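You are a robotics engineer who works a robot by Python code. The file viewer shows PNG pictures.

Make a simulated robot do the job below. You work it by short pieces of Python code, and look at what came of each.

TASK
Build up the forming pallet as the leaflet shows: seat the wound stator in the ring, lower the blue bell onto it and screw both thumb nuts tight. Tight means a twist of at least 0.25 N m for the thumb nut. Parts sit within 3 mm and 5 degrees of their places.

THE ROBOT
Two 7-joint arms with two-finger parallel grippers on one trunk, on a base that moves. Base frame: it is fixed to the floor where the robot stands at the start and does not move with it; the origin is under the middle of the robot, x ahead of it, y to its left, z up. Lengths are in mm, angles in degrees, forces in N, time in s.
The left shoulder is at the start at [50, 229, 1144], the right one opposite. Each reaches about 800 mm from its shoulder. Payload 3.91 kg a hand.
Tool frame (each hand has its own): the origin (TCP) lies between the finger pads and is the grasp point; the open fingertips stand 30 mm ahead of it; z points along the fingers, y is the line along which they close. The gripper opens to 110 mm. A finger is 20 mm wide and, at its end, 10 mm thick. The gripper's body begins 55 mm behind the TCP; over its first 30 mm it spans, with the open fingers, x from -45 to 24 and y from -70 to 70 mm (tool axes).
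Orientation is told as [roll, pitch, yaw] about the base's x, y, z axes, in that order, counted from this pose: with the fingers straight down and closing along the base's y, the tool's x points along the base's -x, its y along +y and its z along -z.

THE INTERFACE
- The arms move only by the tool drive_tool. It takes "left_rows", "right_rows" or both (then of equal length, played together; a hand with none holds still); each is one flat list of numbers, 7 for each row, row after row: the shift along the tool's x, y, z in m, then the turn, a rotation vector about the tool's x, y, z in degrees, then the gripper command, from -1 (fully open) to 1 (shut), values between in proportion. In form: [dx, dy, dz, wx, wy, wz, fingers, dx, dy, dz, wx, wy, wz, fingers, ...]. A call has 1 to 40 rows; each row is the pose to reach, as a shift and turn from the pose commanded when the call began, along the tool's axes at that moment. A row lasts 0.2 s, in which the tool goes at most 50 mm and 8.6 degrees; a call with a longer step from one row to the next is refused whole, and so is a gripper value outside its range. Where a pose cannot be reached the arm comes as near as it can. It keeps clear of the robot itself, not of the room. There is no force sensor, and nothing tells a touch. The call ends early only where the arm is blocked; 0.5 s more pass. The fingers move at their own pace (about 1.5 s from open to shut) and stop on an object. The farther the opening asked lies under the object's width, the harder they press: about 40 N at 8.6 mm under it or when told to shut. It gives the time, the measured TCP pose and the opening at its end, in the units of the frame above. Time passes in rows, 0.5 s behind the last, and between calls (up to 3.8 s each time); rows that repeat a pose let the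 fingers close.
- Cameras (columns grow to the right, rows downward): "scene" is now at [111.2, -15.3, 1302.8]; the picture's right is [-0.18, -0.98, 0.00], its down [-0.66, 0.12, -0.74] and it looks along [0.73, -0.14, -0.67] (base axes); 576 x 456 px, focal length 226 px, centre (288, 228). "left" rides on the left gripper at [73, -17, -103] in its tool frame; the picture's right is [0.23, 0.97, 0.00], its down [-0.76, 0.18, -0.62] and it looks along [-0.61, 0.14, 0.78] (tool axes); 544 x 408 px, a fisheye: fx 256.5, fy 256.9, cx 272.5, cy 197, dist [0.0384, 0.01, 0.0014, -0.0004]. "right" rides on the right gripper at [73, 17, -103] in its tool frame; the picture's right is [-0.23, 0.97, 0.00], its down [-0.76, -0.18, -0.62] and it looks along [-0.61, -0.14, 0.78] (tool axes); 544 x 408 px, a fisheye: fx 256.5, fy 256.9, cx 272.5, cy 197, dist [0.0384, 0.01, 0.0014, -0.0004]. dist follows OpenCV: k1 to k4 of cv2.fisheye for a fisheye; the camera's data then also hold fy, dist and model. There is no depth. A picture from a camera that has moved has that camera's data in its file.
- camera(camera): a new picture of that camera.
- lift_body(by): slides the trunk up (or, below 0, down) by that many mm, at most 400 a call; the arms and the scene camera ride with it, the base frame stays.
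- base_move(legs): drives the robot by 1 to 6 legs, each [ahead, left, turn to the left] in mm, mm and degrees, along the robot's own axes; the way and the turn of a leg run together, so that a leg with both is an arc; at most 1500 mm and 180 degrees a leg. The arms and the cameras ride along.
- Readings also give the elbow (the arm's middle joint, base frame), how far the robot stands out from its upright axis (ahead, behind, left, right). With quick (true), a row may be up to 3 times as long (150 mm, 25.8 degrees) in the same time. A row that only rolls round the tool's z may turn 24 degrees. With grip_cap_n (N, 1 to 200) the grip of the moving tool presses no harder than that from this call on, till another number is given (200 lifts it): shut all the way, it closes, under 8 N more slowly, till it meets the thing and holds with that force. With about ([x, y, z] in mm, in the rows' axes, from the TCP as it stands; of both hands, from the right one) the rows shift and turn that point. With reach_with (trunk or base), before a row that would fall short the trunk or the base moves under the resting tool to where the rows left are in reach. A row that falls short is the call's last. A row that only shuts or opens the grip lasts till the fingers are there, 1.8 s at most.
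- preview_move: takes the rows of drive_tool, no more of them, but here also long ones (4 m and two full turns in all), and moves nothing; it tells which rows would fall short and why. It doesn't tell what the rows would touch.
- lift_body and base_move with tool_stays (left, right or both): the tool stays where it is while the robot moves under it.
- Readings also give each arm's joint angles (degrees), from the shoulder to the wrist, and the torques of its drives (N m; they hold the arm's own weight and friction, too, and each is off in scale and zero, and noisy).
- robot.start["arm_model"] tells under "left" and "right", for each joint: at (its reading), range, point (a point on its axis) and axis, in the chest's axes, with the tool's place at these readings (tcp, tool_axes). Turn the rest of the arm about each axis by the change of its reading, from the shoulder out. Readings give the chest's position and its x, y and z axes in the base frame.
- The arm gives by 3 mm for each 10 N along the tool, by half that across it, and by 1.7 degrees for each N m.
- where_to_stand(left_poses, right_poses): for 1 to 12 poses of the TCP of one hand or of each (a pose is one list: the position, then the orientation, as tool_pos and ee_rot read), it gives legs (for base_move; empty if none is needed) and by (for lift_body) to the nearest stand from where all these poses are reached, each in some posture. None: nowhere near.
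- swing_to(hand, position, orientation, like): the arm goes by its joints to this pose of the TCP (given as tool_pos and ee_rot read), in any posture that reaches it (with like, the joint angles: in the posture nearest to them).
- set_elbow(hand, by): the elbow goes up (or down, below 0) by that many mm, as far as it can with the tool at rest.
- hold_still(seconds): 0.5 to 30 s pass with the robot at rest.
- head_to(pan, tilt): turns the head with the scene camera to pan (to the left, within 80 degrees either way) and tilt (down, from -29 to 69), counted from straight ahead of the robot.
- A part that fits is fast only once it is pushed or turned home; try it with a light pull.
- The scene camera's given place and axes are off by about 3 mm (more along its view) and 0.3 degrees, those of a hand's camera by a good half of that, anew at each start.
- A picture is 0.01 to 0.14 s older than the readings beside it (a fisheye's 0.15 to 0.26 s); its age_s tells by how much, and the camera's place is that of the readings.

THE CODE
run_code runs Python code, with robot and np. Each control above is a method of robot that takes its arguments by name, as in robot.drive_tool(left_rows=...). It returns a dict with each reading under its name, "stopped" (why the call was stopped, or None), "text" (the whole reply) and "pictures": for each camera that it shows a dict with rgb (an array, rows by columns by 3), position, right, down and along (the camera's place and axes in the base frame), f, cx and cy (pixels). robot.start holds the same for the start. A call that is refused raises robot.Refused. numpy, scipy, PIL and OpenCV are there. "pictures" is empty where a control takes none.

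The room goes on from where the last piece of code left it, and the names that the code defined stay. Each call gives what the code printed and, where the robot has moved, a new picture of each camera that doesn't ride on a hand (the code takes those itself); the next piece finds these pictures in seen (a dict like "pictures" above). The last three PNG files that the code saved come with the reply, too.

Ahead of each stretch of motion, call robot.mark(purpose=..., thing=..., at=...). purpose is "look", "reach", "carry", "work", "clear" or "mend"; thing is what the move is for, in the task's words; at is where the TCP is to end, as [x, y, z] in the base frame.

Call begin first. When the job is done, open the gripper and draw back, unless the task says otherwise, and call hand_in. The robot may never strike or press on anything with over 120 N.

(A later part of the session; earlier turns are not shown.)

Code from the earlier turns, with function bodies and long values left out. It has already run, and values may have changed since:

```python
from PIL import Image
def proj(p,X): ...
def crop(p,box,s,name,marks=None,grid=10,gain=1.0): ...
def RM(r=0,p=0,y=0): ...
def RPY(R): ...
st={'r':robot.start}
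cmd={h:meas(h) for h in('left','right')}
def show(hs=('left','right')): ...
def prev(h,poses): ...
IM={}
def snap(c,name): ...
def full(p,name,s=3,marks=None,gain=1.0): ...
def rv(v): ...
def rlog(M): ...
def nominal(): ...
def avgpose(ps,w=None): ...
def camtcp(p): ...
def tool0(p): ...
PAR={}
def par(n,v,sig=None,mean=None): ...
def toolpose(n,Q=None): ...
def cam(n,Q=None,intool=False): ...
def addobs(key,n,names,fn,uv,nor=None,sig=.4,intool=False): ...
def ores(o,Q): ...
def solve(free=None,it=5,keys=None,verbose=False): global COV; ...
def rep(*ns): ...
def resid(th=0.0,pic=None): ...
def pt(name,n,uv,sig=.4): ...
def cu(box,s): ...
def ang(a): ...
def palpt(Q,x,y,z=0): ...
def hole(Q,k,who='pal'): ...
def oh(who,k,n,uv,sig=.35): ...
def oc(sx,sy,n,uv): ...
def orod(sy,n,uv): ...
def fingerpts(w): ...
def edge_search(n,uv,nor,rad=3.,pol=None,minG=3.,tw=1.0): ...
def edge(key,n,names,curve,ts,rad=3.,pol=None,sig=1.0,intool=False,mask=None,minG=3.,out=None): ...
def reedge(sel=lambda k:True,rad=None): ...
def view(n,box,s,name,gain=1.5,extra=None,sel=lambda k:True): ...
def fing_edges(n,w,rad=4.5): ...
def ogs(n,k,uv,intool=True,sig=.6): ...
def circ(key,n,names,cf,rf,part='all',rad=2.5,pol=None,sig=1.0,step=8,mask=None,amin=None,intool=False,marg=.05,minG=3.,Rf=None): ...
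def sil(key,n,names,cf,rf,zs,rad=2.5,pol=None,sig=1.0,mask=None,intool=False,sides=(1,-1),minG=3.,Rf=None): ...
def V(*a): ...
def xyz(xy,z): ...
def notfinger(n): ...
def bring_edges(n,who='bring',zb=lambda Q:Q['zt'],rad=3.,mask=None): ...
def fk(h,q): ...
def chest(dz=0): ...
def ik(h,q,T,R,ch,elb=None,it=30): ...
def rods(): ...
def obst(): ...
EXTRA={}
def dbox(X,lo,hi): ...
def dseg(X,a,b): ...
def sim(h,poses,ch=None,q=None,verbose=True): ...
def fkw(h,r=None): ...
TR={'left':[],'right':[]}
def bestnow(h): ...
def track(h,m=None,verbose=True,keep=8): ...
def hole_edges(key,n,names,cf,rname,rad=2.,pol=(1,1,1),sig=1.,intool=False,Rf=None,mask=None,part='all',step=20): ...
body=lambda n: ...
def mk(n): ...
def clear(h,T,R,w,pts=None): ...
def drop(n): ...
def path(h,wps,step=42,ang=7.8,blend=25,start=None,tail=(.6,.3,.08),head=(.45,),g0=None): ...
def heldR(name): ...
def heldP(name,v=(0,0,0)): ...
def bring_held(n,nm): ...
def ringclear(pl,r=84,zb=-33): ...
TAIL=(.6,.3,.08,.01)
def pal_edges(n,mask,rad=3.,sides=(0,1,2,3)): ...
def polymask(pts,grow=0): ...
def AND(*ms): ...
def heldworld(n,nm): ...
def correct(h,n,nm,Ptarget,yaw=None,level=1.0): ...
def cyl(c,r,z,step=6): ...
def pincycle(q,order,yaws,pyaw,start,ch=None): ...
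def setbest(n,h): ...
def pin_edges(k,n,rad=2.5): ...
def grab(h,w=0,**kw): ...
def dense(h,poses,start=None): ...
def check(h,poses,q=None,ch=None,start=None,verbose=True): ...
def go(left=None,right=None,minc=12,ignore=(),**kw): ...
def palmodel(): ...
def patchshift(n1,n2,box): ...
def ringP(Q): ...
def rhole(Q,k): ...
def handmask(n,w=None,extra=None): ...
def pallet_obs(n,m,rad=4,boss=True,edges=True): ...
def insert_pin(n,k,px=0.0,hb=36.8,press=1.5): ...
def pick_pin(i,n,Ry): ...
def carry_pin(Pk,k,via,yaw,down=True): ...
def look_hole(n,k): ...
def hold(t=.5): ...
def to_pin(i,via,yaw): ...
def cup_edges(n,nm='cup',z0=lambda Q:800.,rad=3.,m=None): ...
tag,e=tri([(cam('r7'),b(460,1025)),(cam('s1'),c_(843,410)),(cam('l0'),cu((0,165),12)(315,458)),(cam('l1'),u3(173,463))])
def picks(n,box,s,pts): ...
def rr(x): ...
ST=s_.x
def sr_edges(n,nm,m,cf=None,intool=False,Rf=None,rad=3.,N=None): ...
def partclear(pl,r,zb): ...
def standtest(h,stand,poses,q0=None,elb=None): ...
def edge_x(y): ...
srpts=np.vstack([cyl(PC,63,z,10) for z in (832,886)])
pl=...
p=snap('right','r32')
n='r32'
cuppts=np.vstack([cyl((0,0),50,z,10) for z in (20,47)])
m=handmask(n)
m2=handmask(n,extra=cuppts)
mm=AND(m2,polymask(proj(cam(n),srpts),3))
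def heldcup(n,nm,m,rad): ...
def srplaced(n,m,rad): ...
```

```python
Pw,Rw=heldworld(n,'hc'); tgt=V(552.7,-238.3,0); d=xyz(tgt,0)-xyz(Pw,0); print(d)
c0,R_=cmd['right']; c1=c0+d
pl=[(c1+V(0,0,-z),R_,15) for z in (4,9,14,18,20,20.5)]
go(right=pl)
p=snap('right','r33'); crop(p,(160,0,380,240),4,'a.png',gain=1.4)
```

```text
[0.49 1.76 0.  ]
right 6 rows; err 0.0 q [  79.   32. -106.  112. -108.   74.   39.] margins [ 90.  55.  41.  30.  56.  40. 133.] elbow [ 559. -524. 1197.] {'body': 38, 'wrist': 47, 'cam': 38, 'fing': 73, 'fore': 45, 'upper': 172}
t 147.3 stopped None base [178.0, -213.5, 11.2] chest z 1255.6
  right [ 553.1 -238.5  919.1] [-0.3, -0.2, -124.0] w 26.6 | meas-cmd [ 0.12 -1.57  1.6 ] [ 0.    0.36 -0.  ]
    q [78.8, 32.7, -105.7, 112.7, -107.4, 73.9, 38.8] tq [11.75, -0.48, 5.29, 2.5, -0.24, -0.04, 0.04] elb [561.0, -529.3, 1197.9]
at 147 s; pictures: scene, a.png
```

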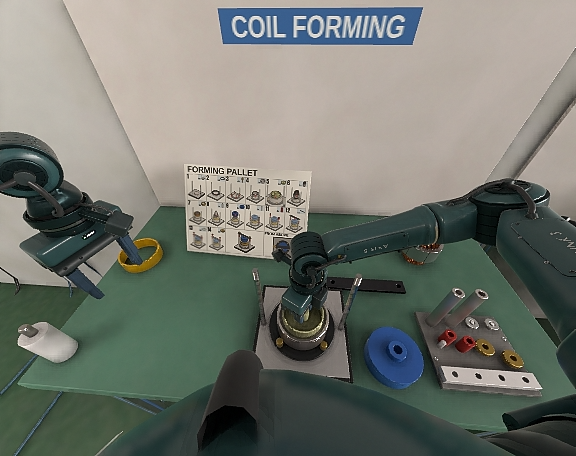

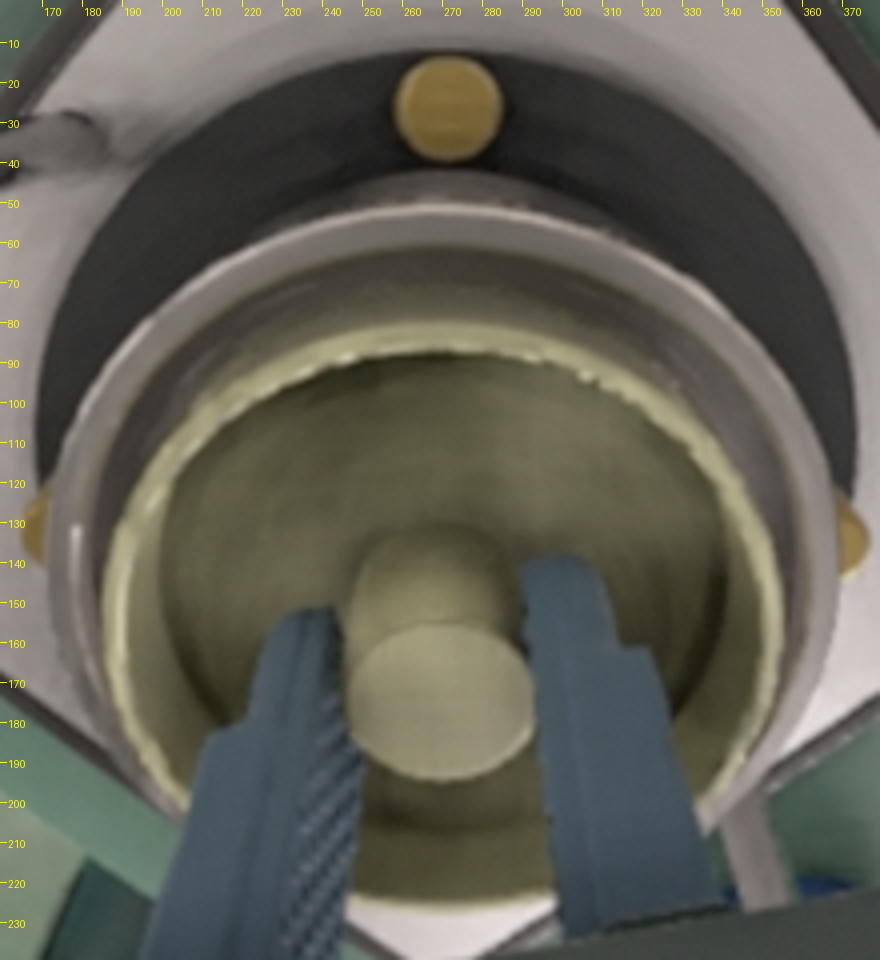

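```python
c0,R_=cmd['right']
pl=[(c0+V(0,0,-z),R_,15) for z in (6,14,22,28,32,34.5,35)]
go(right=pl)
p=snap('right','r34'); crop(p,(140,0,400,240),4,'a.png',gain=1.4)
n='r34'; m=handmask(n); m2=handmask(n,extra=cuppts); mm=AND(m2,polymask(proj(cam(n),srpts),3))
for rad in (4,2.5):
    pallet_obs(n,mm,rad,boss=False); solve(['n_'+n])
print(heldworld(n,'hc')[0], patchshift('r32','r34',(250,155,290,200)) if 'patchshift' in globals() else '')
```

```text
right 7 rows; err 0.0 q [  75.   31. -108.  109. -111.   71.   38.] margins [ 92.  54.  39.  32.  53.  42. 133.] elbow [ 556. -518. 1179.] {'body': 38, 'wrist': 47, 'cam': 38, 'fing': 73, 'fore': 17, 'upper': 157}
t 148.8 stopped None base [178.0, -213.5, 11.2] chest z 1256.4
  right [ 553.  -237.9  885.6] [-0.1, 0.1, -124.0] w 26.6 | meas-cmd [ 0.02 -0.97  3.1 ] [0.14 0.03 0.  ]
    q [75.1, 31.5, -107.5, 109.4, -111.5, 71.0, 38.4] tq [10.91, 0.32, 4.76, 1.86, -0.48, -0.33, -0.07] elb [559.8, -521.7, 1176.0]
[ 551.93 -238.36  839.12] [ 0.13 -0.03]
at 149 s; pictures: scene, a.png
```

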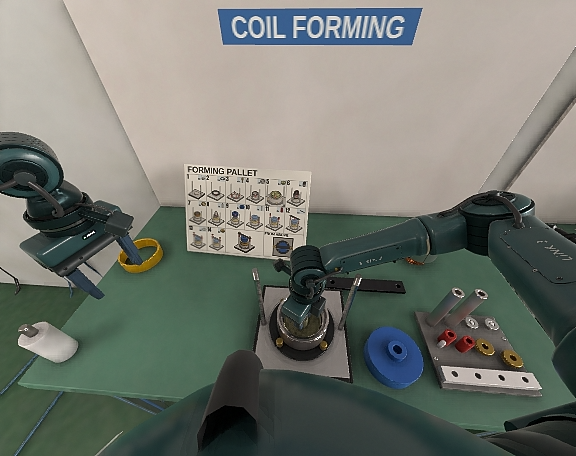

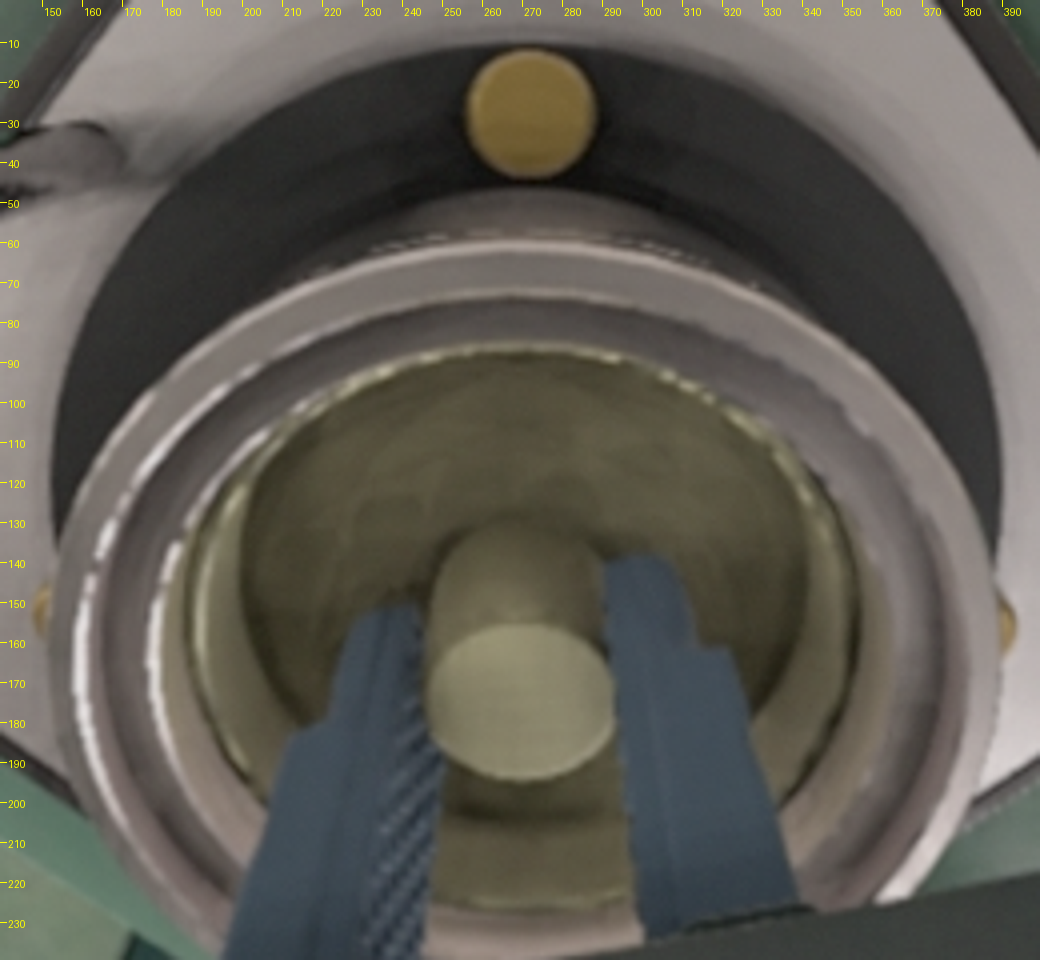

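```python
for n in ('r32','r33','r34'):
    m=handmask(n); m2=handmask(n,extra=cuppts); mm=AND(m2,polymask(proj(cam(n),srpts),3))
    for rad in (3,2):
        pallet_obs(n,mm,rad,boss=False); srplaced(n,m2,rad); solve(['n_'+n])
n='r29'; srplaced(n,handmask(n),2.5)
solve(['srP','srd','n_r32','n_r33','n_r34','n_r29']); reedge(lambda k:k[0][0]=='srP',2); solve(['srP','srd','n_r32','n_r33','n_r34','n_r29']); rep('srP','srd')
print(ST, tag)
def stmodel(c,zs=((56,832),(56,884),(44,938),(44,800))): return np.vstack([cyl(c,r,z,8) for r,z in zs])
a=view('r29',(350,120,480,240),5,None,extra=stmodel((812,-645)));b=view('r28',(385,45,515,165),5,None,extra=stmodel((812,-645)));c=view('s16',(395,210,455,275),9,None,extra=stmodel((812,-645)))
im=Image.new('RGB',(1850,600)); im.paste(a,(0,0)); im.paste(b,(650,0)); im.paste(c,(1300,0)); im.save('a.png')
view('r34',(140,0,400,240),4,'b.png',extra=np.vstack([cyl(PAR['srP'],50,z) for z in (877,)]))
```

```text
srP [ 552.79 -238.11  885.22] +- [0.13 0.13 0.32]
srd [62.51 56.94 49.44  8.41 64.  ] +- [ 0.06  0.1   0.05  0.21 50.  ]
[ 812.06 -645.34   56.78  835.61  883.63] [ 786.94 -598.63  895.68]
at 149 s; pictures: a.png, b.png
```

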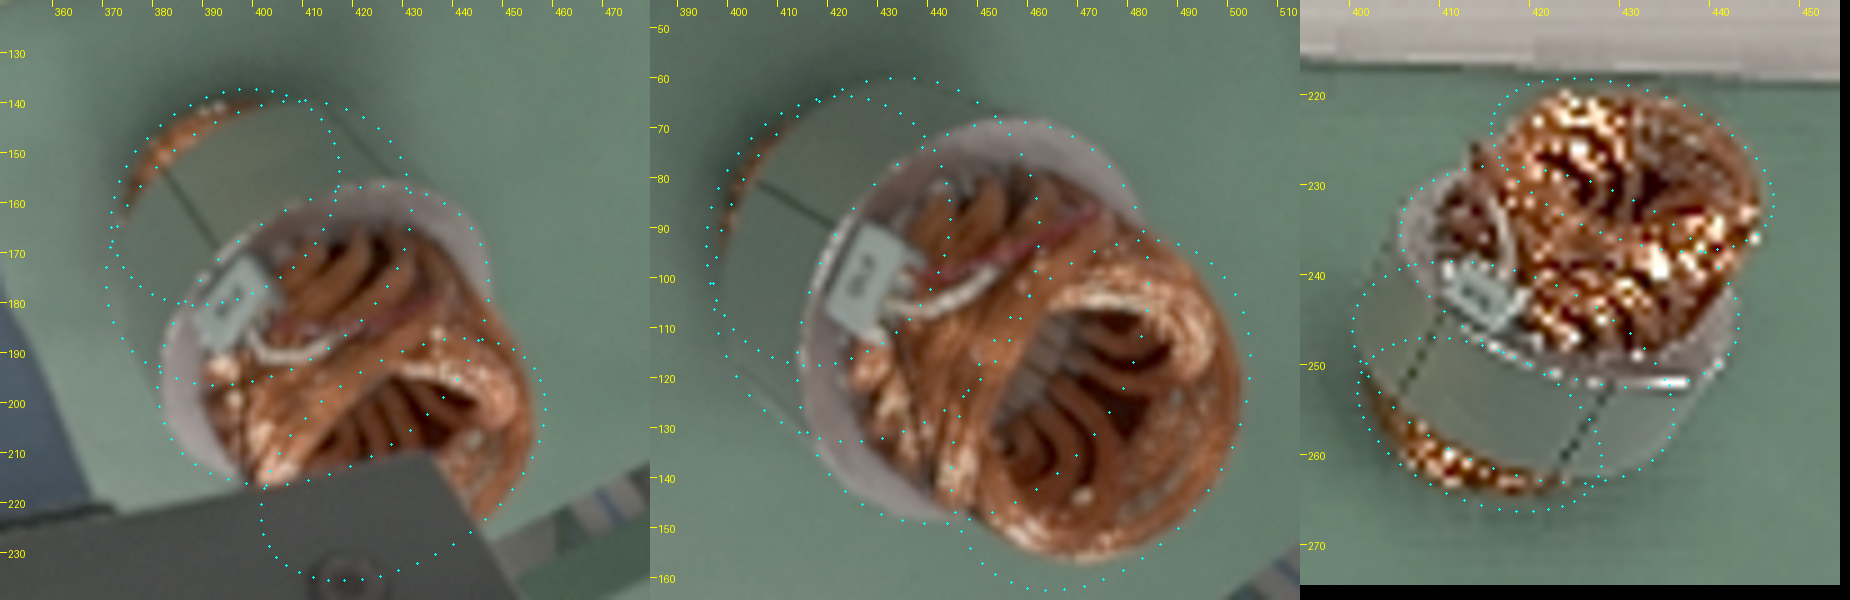

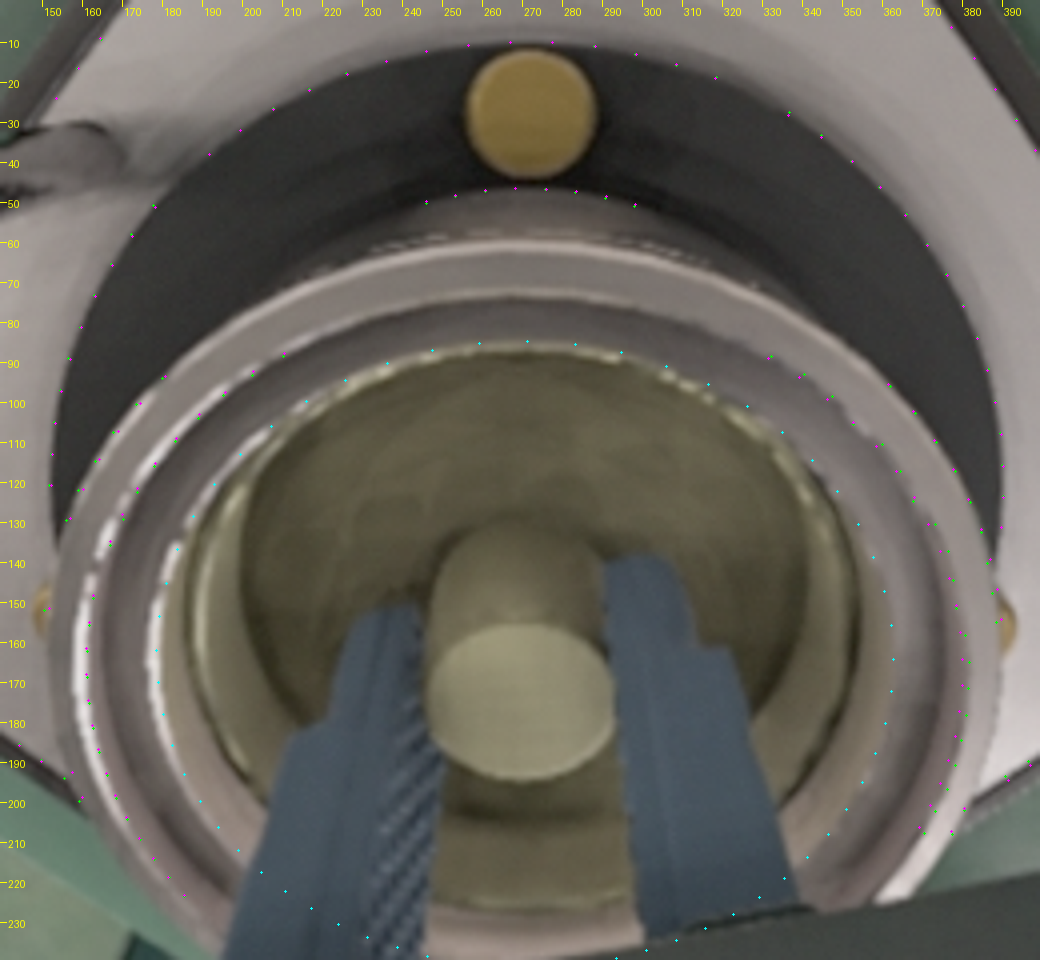

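```python
c0,R_=cmd['right']; Rs=RM(0,0,-61.5)
pl=[(c0,R_,42)]+path('right',[(xyz(c0,975),R_,42,35),(V(680,-280,1010),RM(0,0,-115),70),(V(790,-540,1010),RM(0,0,-72),108),(V(812,-645,985),Rs,110)],g0=42,tail=TAIL,blend=35)
check('right',pl); prev('right',pl+[(V(812,-645,950),Rs,110),(V(812,-645,917),Rs,110)])
```

```text
right 20 rows; err 0.0 q [  83.   51.  -96.   38.  -83.   79. -121.] margins [81. 54. 39. 29. 52. 34. 51.] elbow [ 518. -614. 1229.] {'body': 38, 'wrist': 47, 'cam': 38, 'fing': 28, 'fore': 17, 'upper': 157}
every row is in reach
at 149 s; pictures: scene
```

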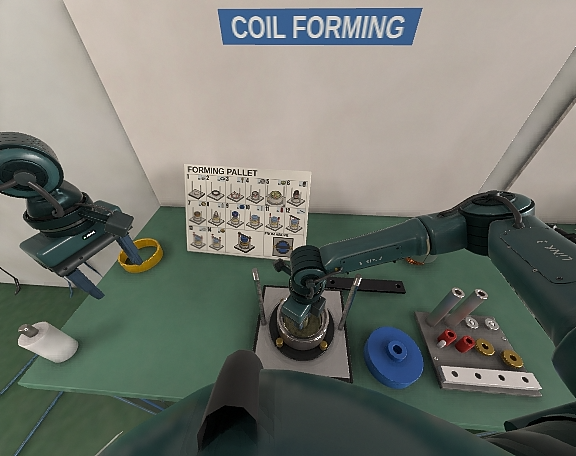

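```python
robot.mark(purpose='clear',thing='olive cup',at=list(np.round(c0,1)))
go(right=pl[:1])
robot.mark(purpose='reach',thing='wound stator',at=[812,-645,917])
go(right=pl[1:]); TR['right']=TR['right'][-2:]; track('right')
p=snap('right','r35'); full(p,'a.png',2,gain=1.3)
snap('scene','s17'); crop(IM['s17'],(240,260,370,390),7,'b.png',gain=1.3)
```

```text
right 1 rows; err 0.0 q [  75.   31. -108.  108. -112.   71.   38.] margins [ 95.  54.  39.  36.  52.  44. 134.] elbow [ 556. -518. 1178.] {'body': 38, 'wrist': 47, 'cam': 38, 'fing': 69, 'fore': 17, 'upper': 157}
t 149.6 stopped None base [178.1, -213.5, 11.2] chest z 1256.2
  right [ 553.2 -238.4  882.8] [-0.1, 0.2, -123.8] w 41.5 | meas-cmd [ 0.22 -1.47  0.3 ] [ 0.22 -0.03  0.2 ]
    q [74.8, 31.4, -107.7, 109.0, -111.7, 70.7, 38.3] tq [11.79, 0.28, 4.95, 2.88, -0.03, 0.06, -0.04] elb [557.8, -520.9, 1177.5]
right 19 rows; err 0.0 q [  83.   52.  -97.   39.  -83.   79. -120.] margins [81. 54. 40. 28. 53. 34. 52.] elbow [ 518. -616. 1229.] {'body': 38, 'wrist': 47, 'cam': 38, 'fing': 28, 'fore': 23, 'upper': 160}
t 153.8 stopped None base [178.1, -213.5, 11.2] chest z 1255.8
  right [ 813.5 -645.5  983.9] [-0.1, 0.2, -61.4] w 109.8 | meas-cmd [ 1.5 -0.5 -1.1] [0.13 0.18 0.1 ]
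    q [82.3, 50.9, -94.6, 36.9, -84.2, 80.0, -121.7] tq [13.34, 1.51, 3.71, 0.71, -0.02, 0.01, 0.03] elb [522.2, -610.6, 1224.0]
track right [ 0.94 -1.01 -0.63  0.12  0.13  0.1 ] resid [ 0.37 -0.67 -0.05] [0.06 0.1  0.04]
at 154 s; pictures: scene, a.png, b.png
```

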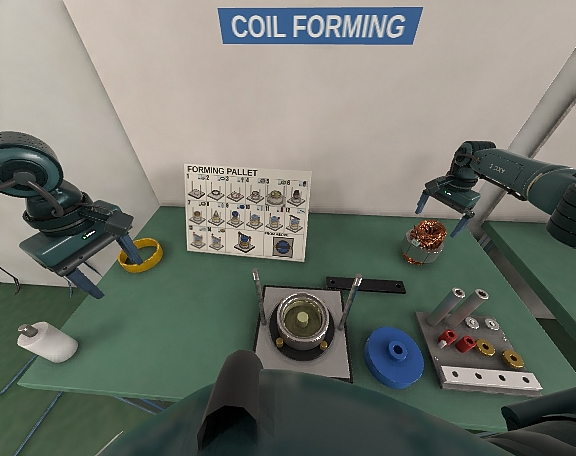

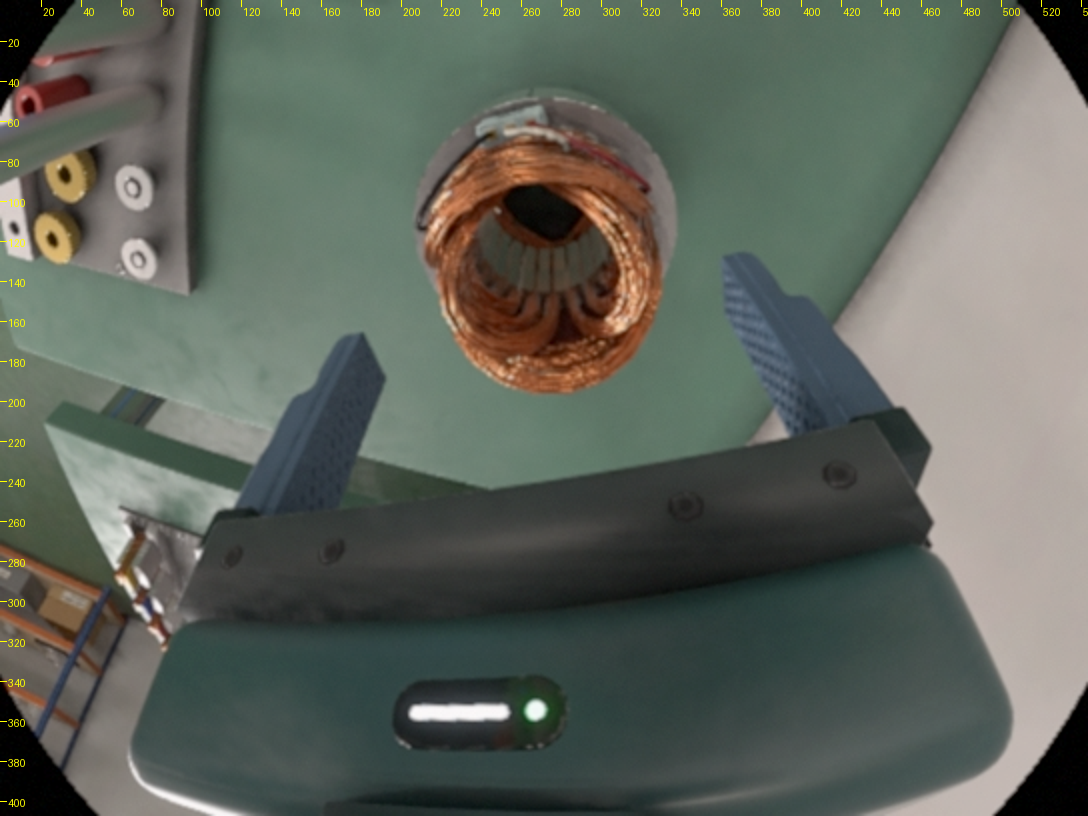

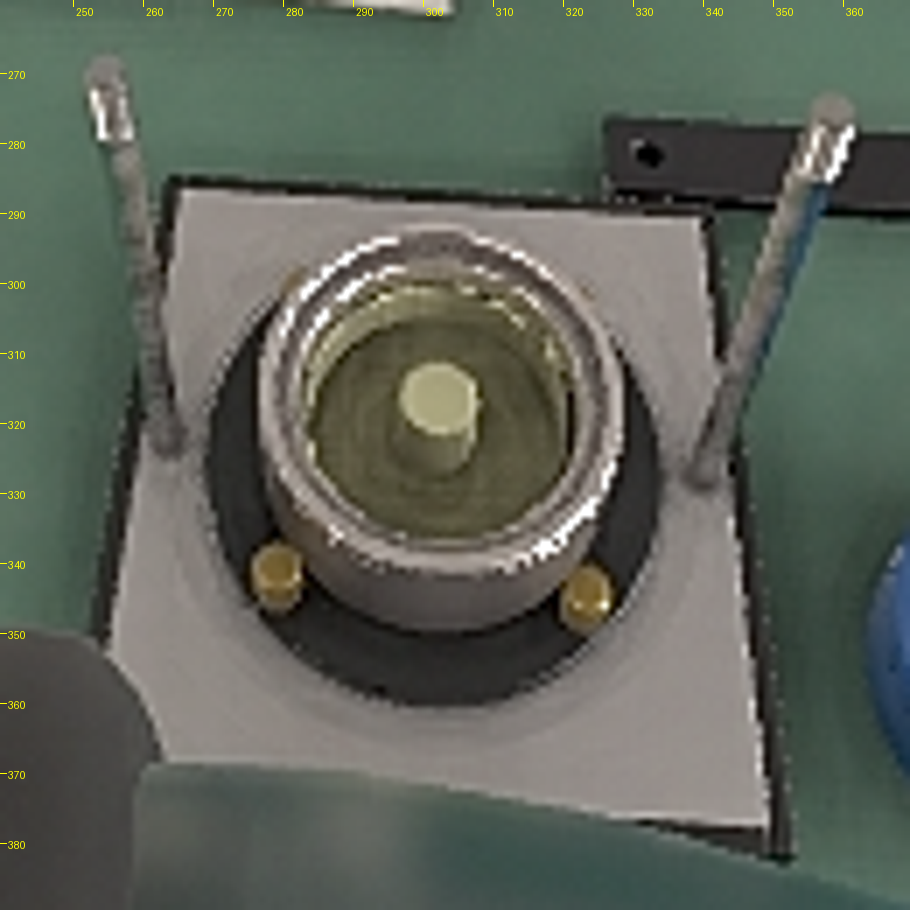

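```python
par('stt',[812,-645.3,883.6],[3,3,3]); par('std',[56.3,48],[1,4])
def st_edges(n,rad,cf=None,nm='stt',m=None,intool=False,Rf=None,pol=[-1,.3,-.5]):
    cf=cf or (lambda v:(lambda Q:Q[nm][:3]+V(*v(Q)))); 
    wp=np.vstack([cf(lambda Q:(0,0,z))(PAR)+47*ang(np.arange(0,360,10))@(np.eye(3) if Rf is None else Rf(PAR)).T for z in (2,52)])
    mw=AND(m or handmask(n),polymask(proj(cam(n,intool=intool),wp),2))
    circ((nm,'ot'),n,[nm,'std'],cf(lambda Q:(0,0,0)),lambda Q:Q['std'][0],'all',rad,pol=pol,mask=mw,step=5,minG=5,intool=intool,Rf=Rf)
for rad in (3.5,2):
    for n in ('r28','r29','r35'): st_edges(n,rad)
    solve(['stt','std','n_r35','n_r28'])
rep('stt','std','n_r35'); resid(0,'r35'); resid(0,'r28')
c=PAR['stt']
a=view('r35',(190,30,360,210),6,'a.png',extra=np.vstack([cyl(c,44,935,8),cyl(c,30,884,8)]),gain=1.2)
a=view('r29',(350,120,480,240),5,None,sel=lambda k:k[0][0]=='stt');b=view('r28',(385,45,515,165),5,None)
im=Image.new('RGB',(1300,600)); im.paste(a,(0,0)); im.paste(b,(650,0)); im.save('b.png')
```

```text
stt [ 813.43 -644.95  881.94] +- [0.31 0.69 0.8 ]
std [56.08 48.  ] +- [0.3 4. ]
n_r35 [ 0.04 -0.03  0.04 -0.   -0.   -0.  ] +- [0.3  0.38 0.39 0.08 0.08 0.08]
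(('stt', 'ot'), 'r35') rms 0.21 med -0.02 n 25
(('stt', 'ot'), 'r28') rms 0.29 med 0.01 n 37
at 154 s; pictures: a.png, b.png
```

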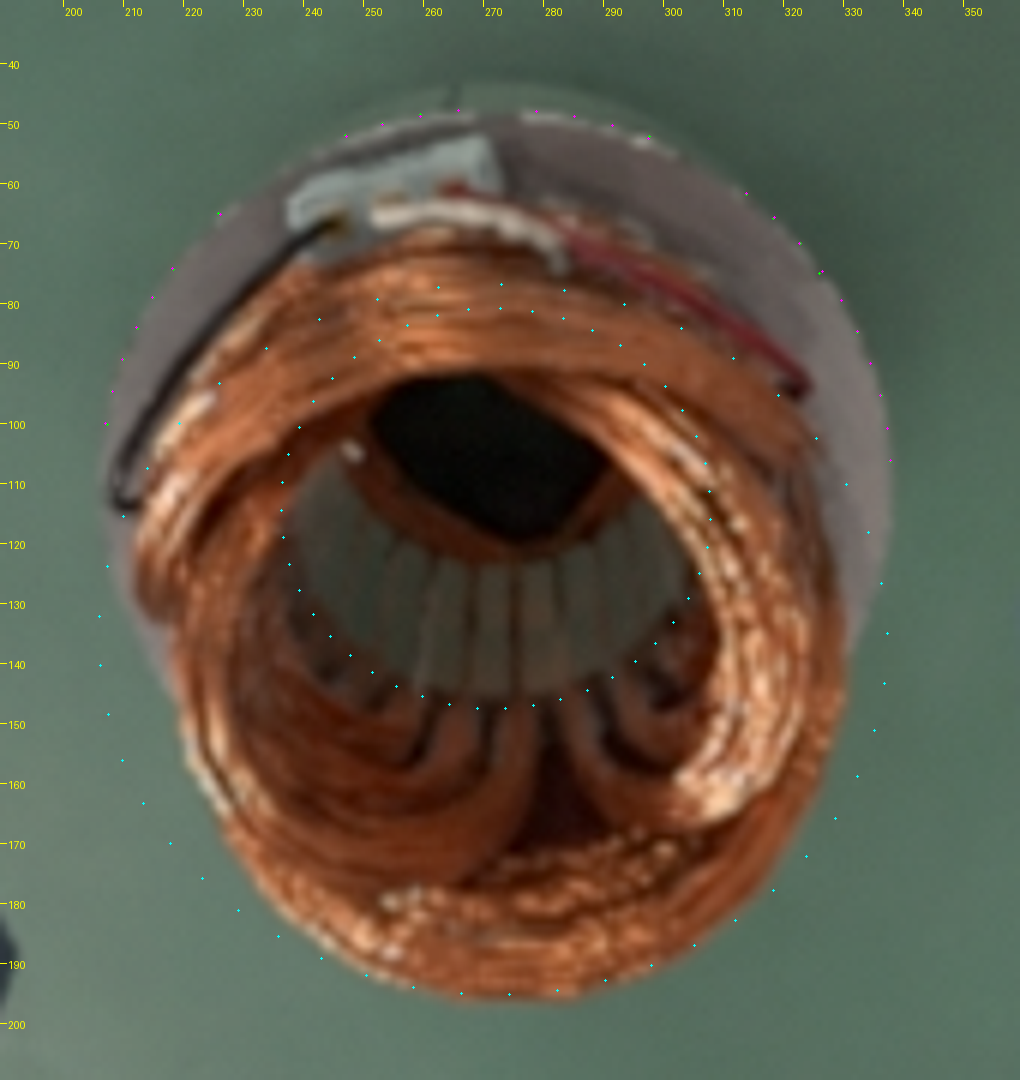

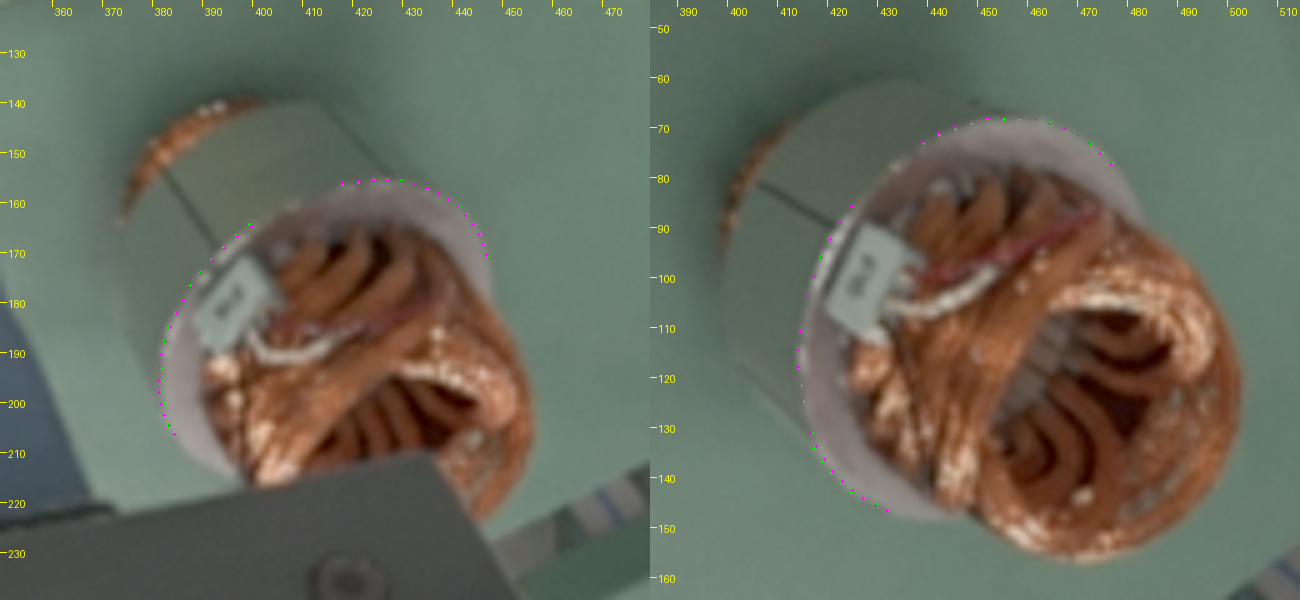

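```python
EXTRA.pop('stator',None)
T,R=toolpose('r35'); c0,R_=cmd['right']; d=xyz(PAR['stt'],919.5)-T; print(T,c0,d)
pl=path('right',[(c0+V(d[0],d[1],-20),Rs,110,30),(c0+d,Rs,110,25)],tail=TAIL,blend=10)
go(right=pl); track('right')
p=snap('right','r36'); full(p,'a.png',2,gain=1.3)
for rad in (3.5,2):
    st_edges('r36',rad); solve(['stt','std','n_r35','n_r36'])
rep('stt','std','n_r36'); T,R=toolpose('r36'); print(R.T@(PAR['stt']-T))
```

```text
[ 813.19 -646.59  984.31] [ 812.94 -646.01  984.37] [  0.23   1.64 -64.81]
right 7 rows; err 0.0 q [  74.   46.  -94.   29.  -82.   73. -125.] margins [89. 69. 52. 27. 80. 36. 47.] elbow [ 529. -590. 1193.] {'body': 162, 'wrist': 205, 'cam': 201, 'fing': 170, 'fore': 177, 'upper': 178}
t 155.4 stopped None base [178.0, -213.5, 11.2] chest z 1255.8
  right [ 811.6 -645.1  919.2] [-0.1, 0.2, -61.4] w 109.8 | meas-cmd [-1.58 -0.74 -0.36] [0.13 0.18 0.1 ]
    q [74.3, 45.1, -93.2, 27.0, -81.9, 73.9, -126.4] tq [13.57, 1.89, 2.75, -0.02, -0.09, 0.04, -0.01] elb [529.3, -586.7, 1190.2]
track right [-0.21 -0.18 -0.13  0.05  0.06  0.02] resid [-0.31 -0.55 -0.06] [0.14 0.14 0.09]
stt [ 813.57 -645.58  881.4 ] +- [0.24 0.53 0.64]
std [56.23 48.  ] +- [0.28 4.  ]
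n_r36 [-0.01  0.4  -0.06  0.01 -0.    0.  ] +- [0.28 0.29 0.39 0.08 0.08 0.08]
[-1.41  0.72 37.8 ]
at 155 s; pictures: scene, a.png
```

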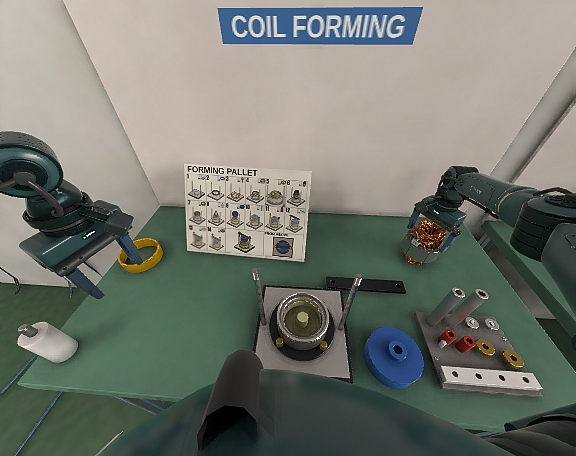

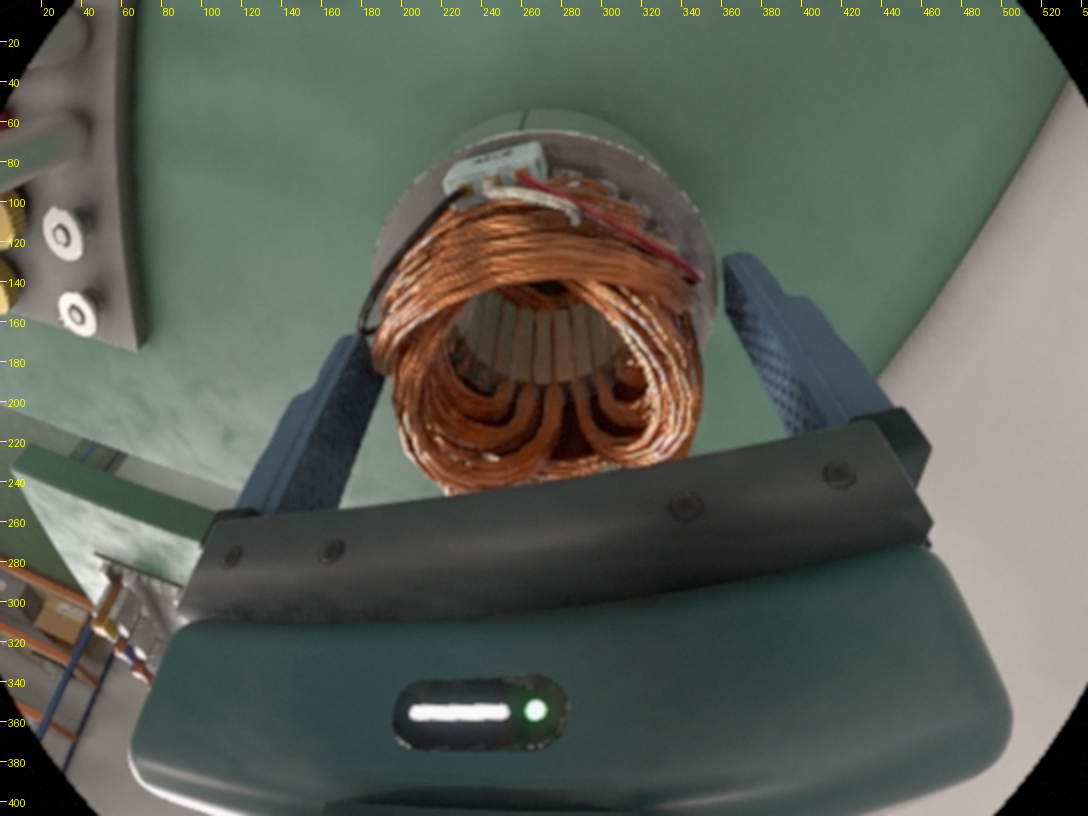

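```python
c0,R_=cmd['right']; d=R_@V(-1.2,.5,0)
go(right=[(c0+d,R_,104),(c0+d,R_,50)])
hold(.5) if st['r']['right_width']>100 else None
p=snap('right','r37'); crop(p,(140,30,400,260),4,'a.png',gain=1.3); show(('right',))
```

```text
right 2 rows; err 0.0 q [  74.   45.  -93.   27.  -82.   74. -126.] margins [96. 68. 54. 25. 82. 41. 46.] elbow [ 531. -587. 1192.] {'body': 163, 'wrist': 206, 'cam': 202, 'fing': 174, 'fore': 176, 'upper': 177}
t 156.8 stopped None base [178.0, -213.5, 11.2] chest z 1255.8
  right [ 813.3 -644.9  919.6] [-0.2, 0.3, -61.5] w 92.6 | meas-cmd [-0.68  0.46  0.16] [ 0.12  0.26 -0.02]
    q [74.3, 44.7, -93.2, 26.2, -81.9, 74.0, -126.7] tq [14.4, 1.73, 2.95, 0.1, 0.16, -0.18, -0.01] elb [530.2, -583.9, 1188.7]
t 156.8 stopped None base [178.0, -213.5, 11.2] chest z 1255.8
  right [ 813.3 -644.9  919.6] [-0.2, 0.3, -61.5] w 92.6 | meas-cmd [-0.68  0.46  0.16] [ 0.12  0.26 -0.02]
    q [74.3, 44.7, -93.2, 26.2, -81.9, 74.0, -126.7] tq [14.4, 1.73, 2.95, 0.1, 0.16, -0.18, -0.01] elb [530.2, -583.9, 1188.7]
at 157 s; pictures: scene, a.png
```

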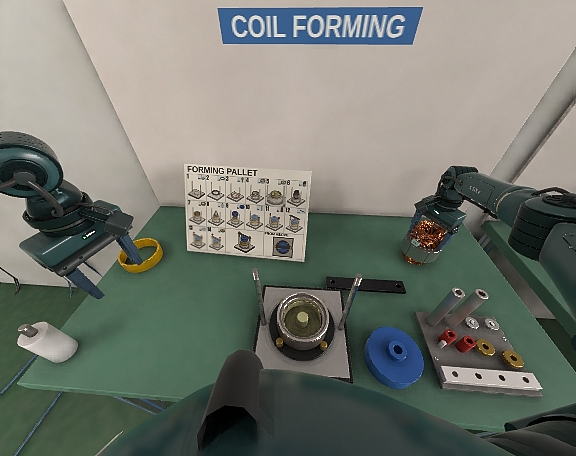

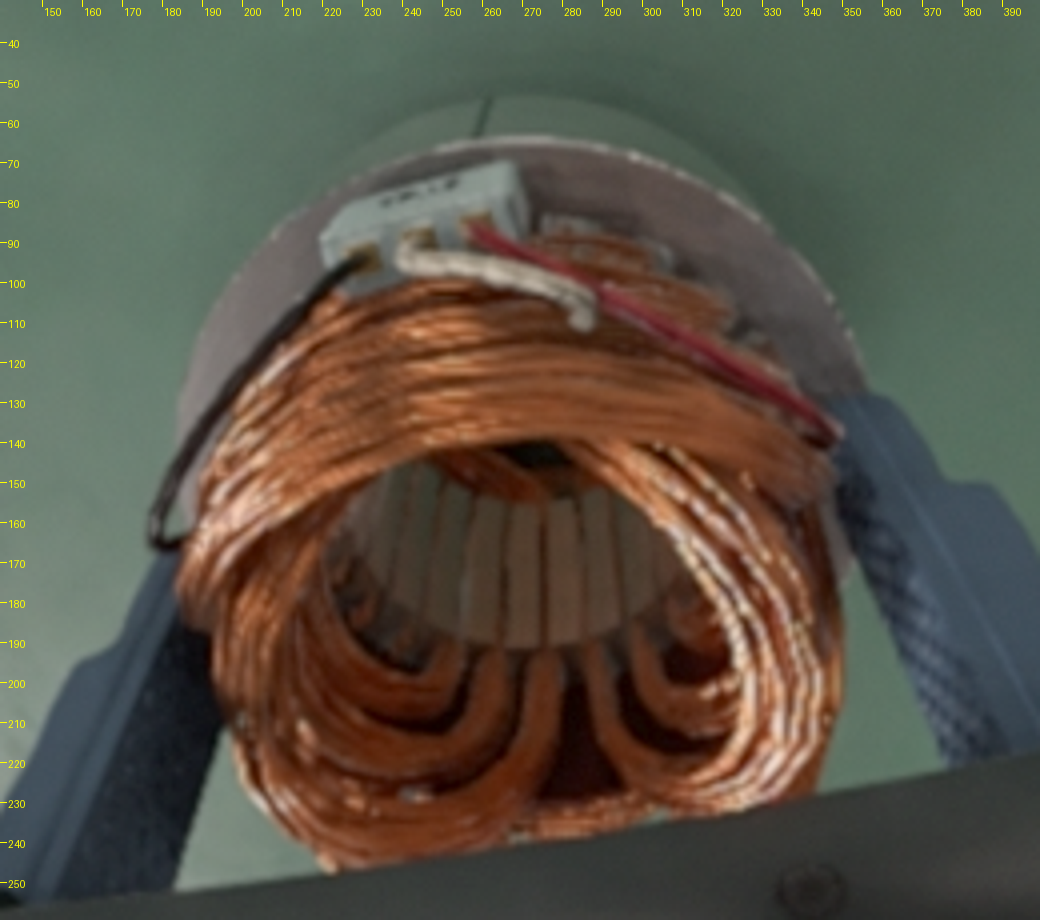

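```python
robot.mark(purpose='carry',thing='wound stator',at=[552.8,-238.1,964])
c0,R_=cmd['right']
go(right=[(c0+V(0,0,z),R_,50) for z in (4,10,17,25,32,36,37)])
p=snap('right','r38'); crop(p,(140,30,400,260),4,'a.png',gain=1.3)
for b in [(225,70,275,100),(230,150,310,200),(300,150,345,230),(240,52,300,70)]: print(patchshift('r37','r38',b))
snap('scene','s18'); crop(IM['s18'],(385,170,485,280),8,'b.png',gain=1.3)
```

```text
right 7 rows; err 0.0 q [  79.   49.  -94.   35.  -84.   77. -123.] margins [91. 69. 53. 26. 80. 38. 46.] elbow [ 524. -605. 1212.] {'body': 164, 'wrist': 207, 'cam': 203, 'fing': 195, 'fore': 179, 'upper': 179}
t 159.5 stopped None base [178.0, -213.5, 11.2] chest z 1254.6
  right [ 814.4 -645.5  956.5] [-0.1, 0.3, -61.5] w 92.5 | meas-cmd [ 0.42 -0.14  0.06] [ 0.17  0.17 -0.02]
    q [79.0, 49.9, -93.8, 35.8, -84.0, 77.2, -121.9] tq [26.31, 3.37, 7.63, -1.01, -0.04, 0.09, 0.0] elb [520.4, -608.6, 1213.9]
[ 0.01 -0.38]
[-0.1 -0.1]
[-0.   -0.21]
[0.05 0.03]
at 159 s; pictures: scene, a.png, b.png
```

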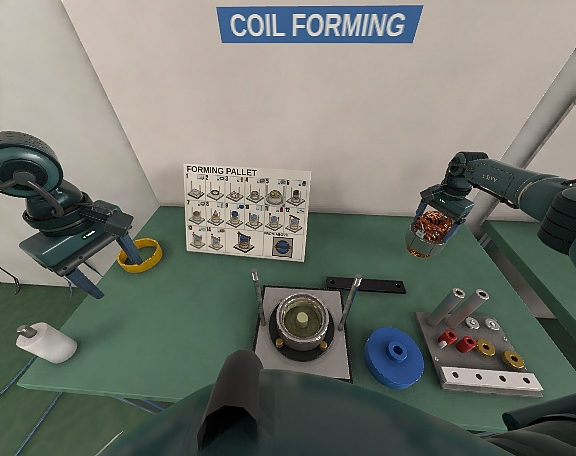

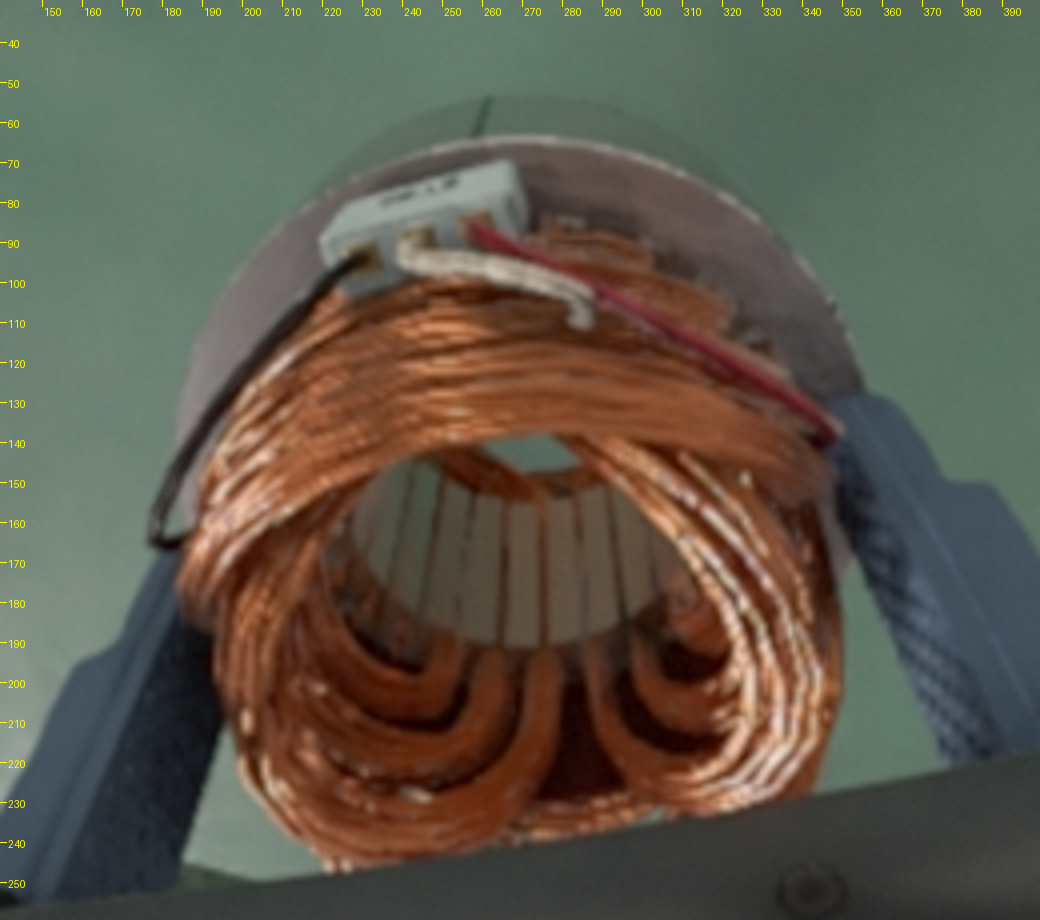

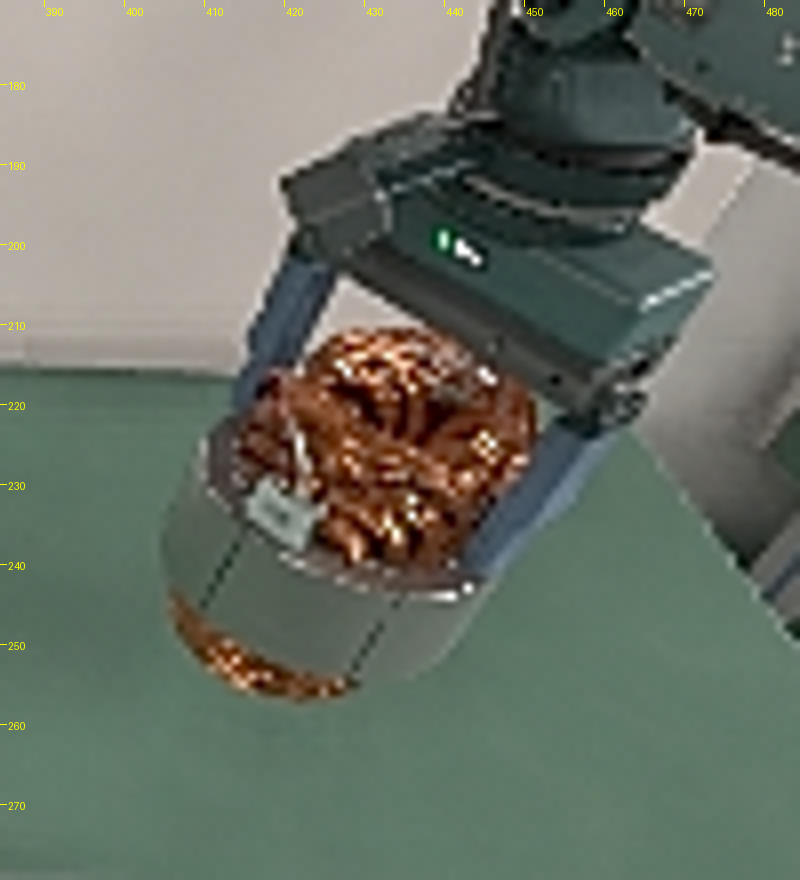

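```python
c0,R_=cmd['right']; SC=PAR['srP'][:2].copy(); Rp=RM(0,0,-4.5)
pl=path('right',[(V(800,-610,1010),RM(0,0,-58),50,32),(V(690,-285,1035),RM(0,0,-15),50,36),(xyz(SC,1030)+V(15,0,0),Rp,50,32),(xyz(SC,1011),Rp,50,20)],tail=TAIL,blend=45,ang=6)
print(partclear(dense('right',pl),57,-120))
go(right=pl)
p=snap('right','r39'); full(p,'a.png',2,gain=1.3)
for b in [(225,70,275,100),(230,150,310,200),(300,150,345,230)]: print(patchshift('r37','r39',b))
snap('scene','s19'); crop(IM['s19'],(240,220,370,380),6,'b.png',gain=1.3)
```

```text
37
right 21 rows; err 0.0 q [ 87.  35. -97. 119. -97.  83. -80.] margins [81. 58. 50. 25. 67. 30. 51.] elbow [ 564. -536. 1238.] {'body': 24, 'wrist': 75, 'cam': 100, 'fing': 52, 'fore': 122, 'upper': 201}
t 164.7 stopped None base [178.1, -213.5, 11.2] chest z 1253.8
  right [ 551.9 -237.8 1010. ] [0.1, 0.2, -4.5] w 92.5 | meas-cmd [-0.89  0.31 -1.  ] [ 0.12  0.19 -0.  ]
    q [89.5, 34.8, -100.0, 119.1, -95.4, 81.1, -79.6] tq [19.15, -1.16, 12.95, 1.79, -0.1, -0.08, 0.01] elb [560.0, -538.7, 1249.2]
[ 0.07 -0.69]
[-0.03 -0.75]
[ 0.35 -0.53]
at 165 s; pictures: scene, a.png, b.png
```

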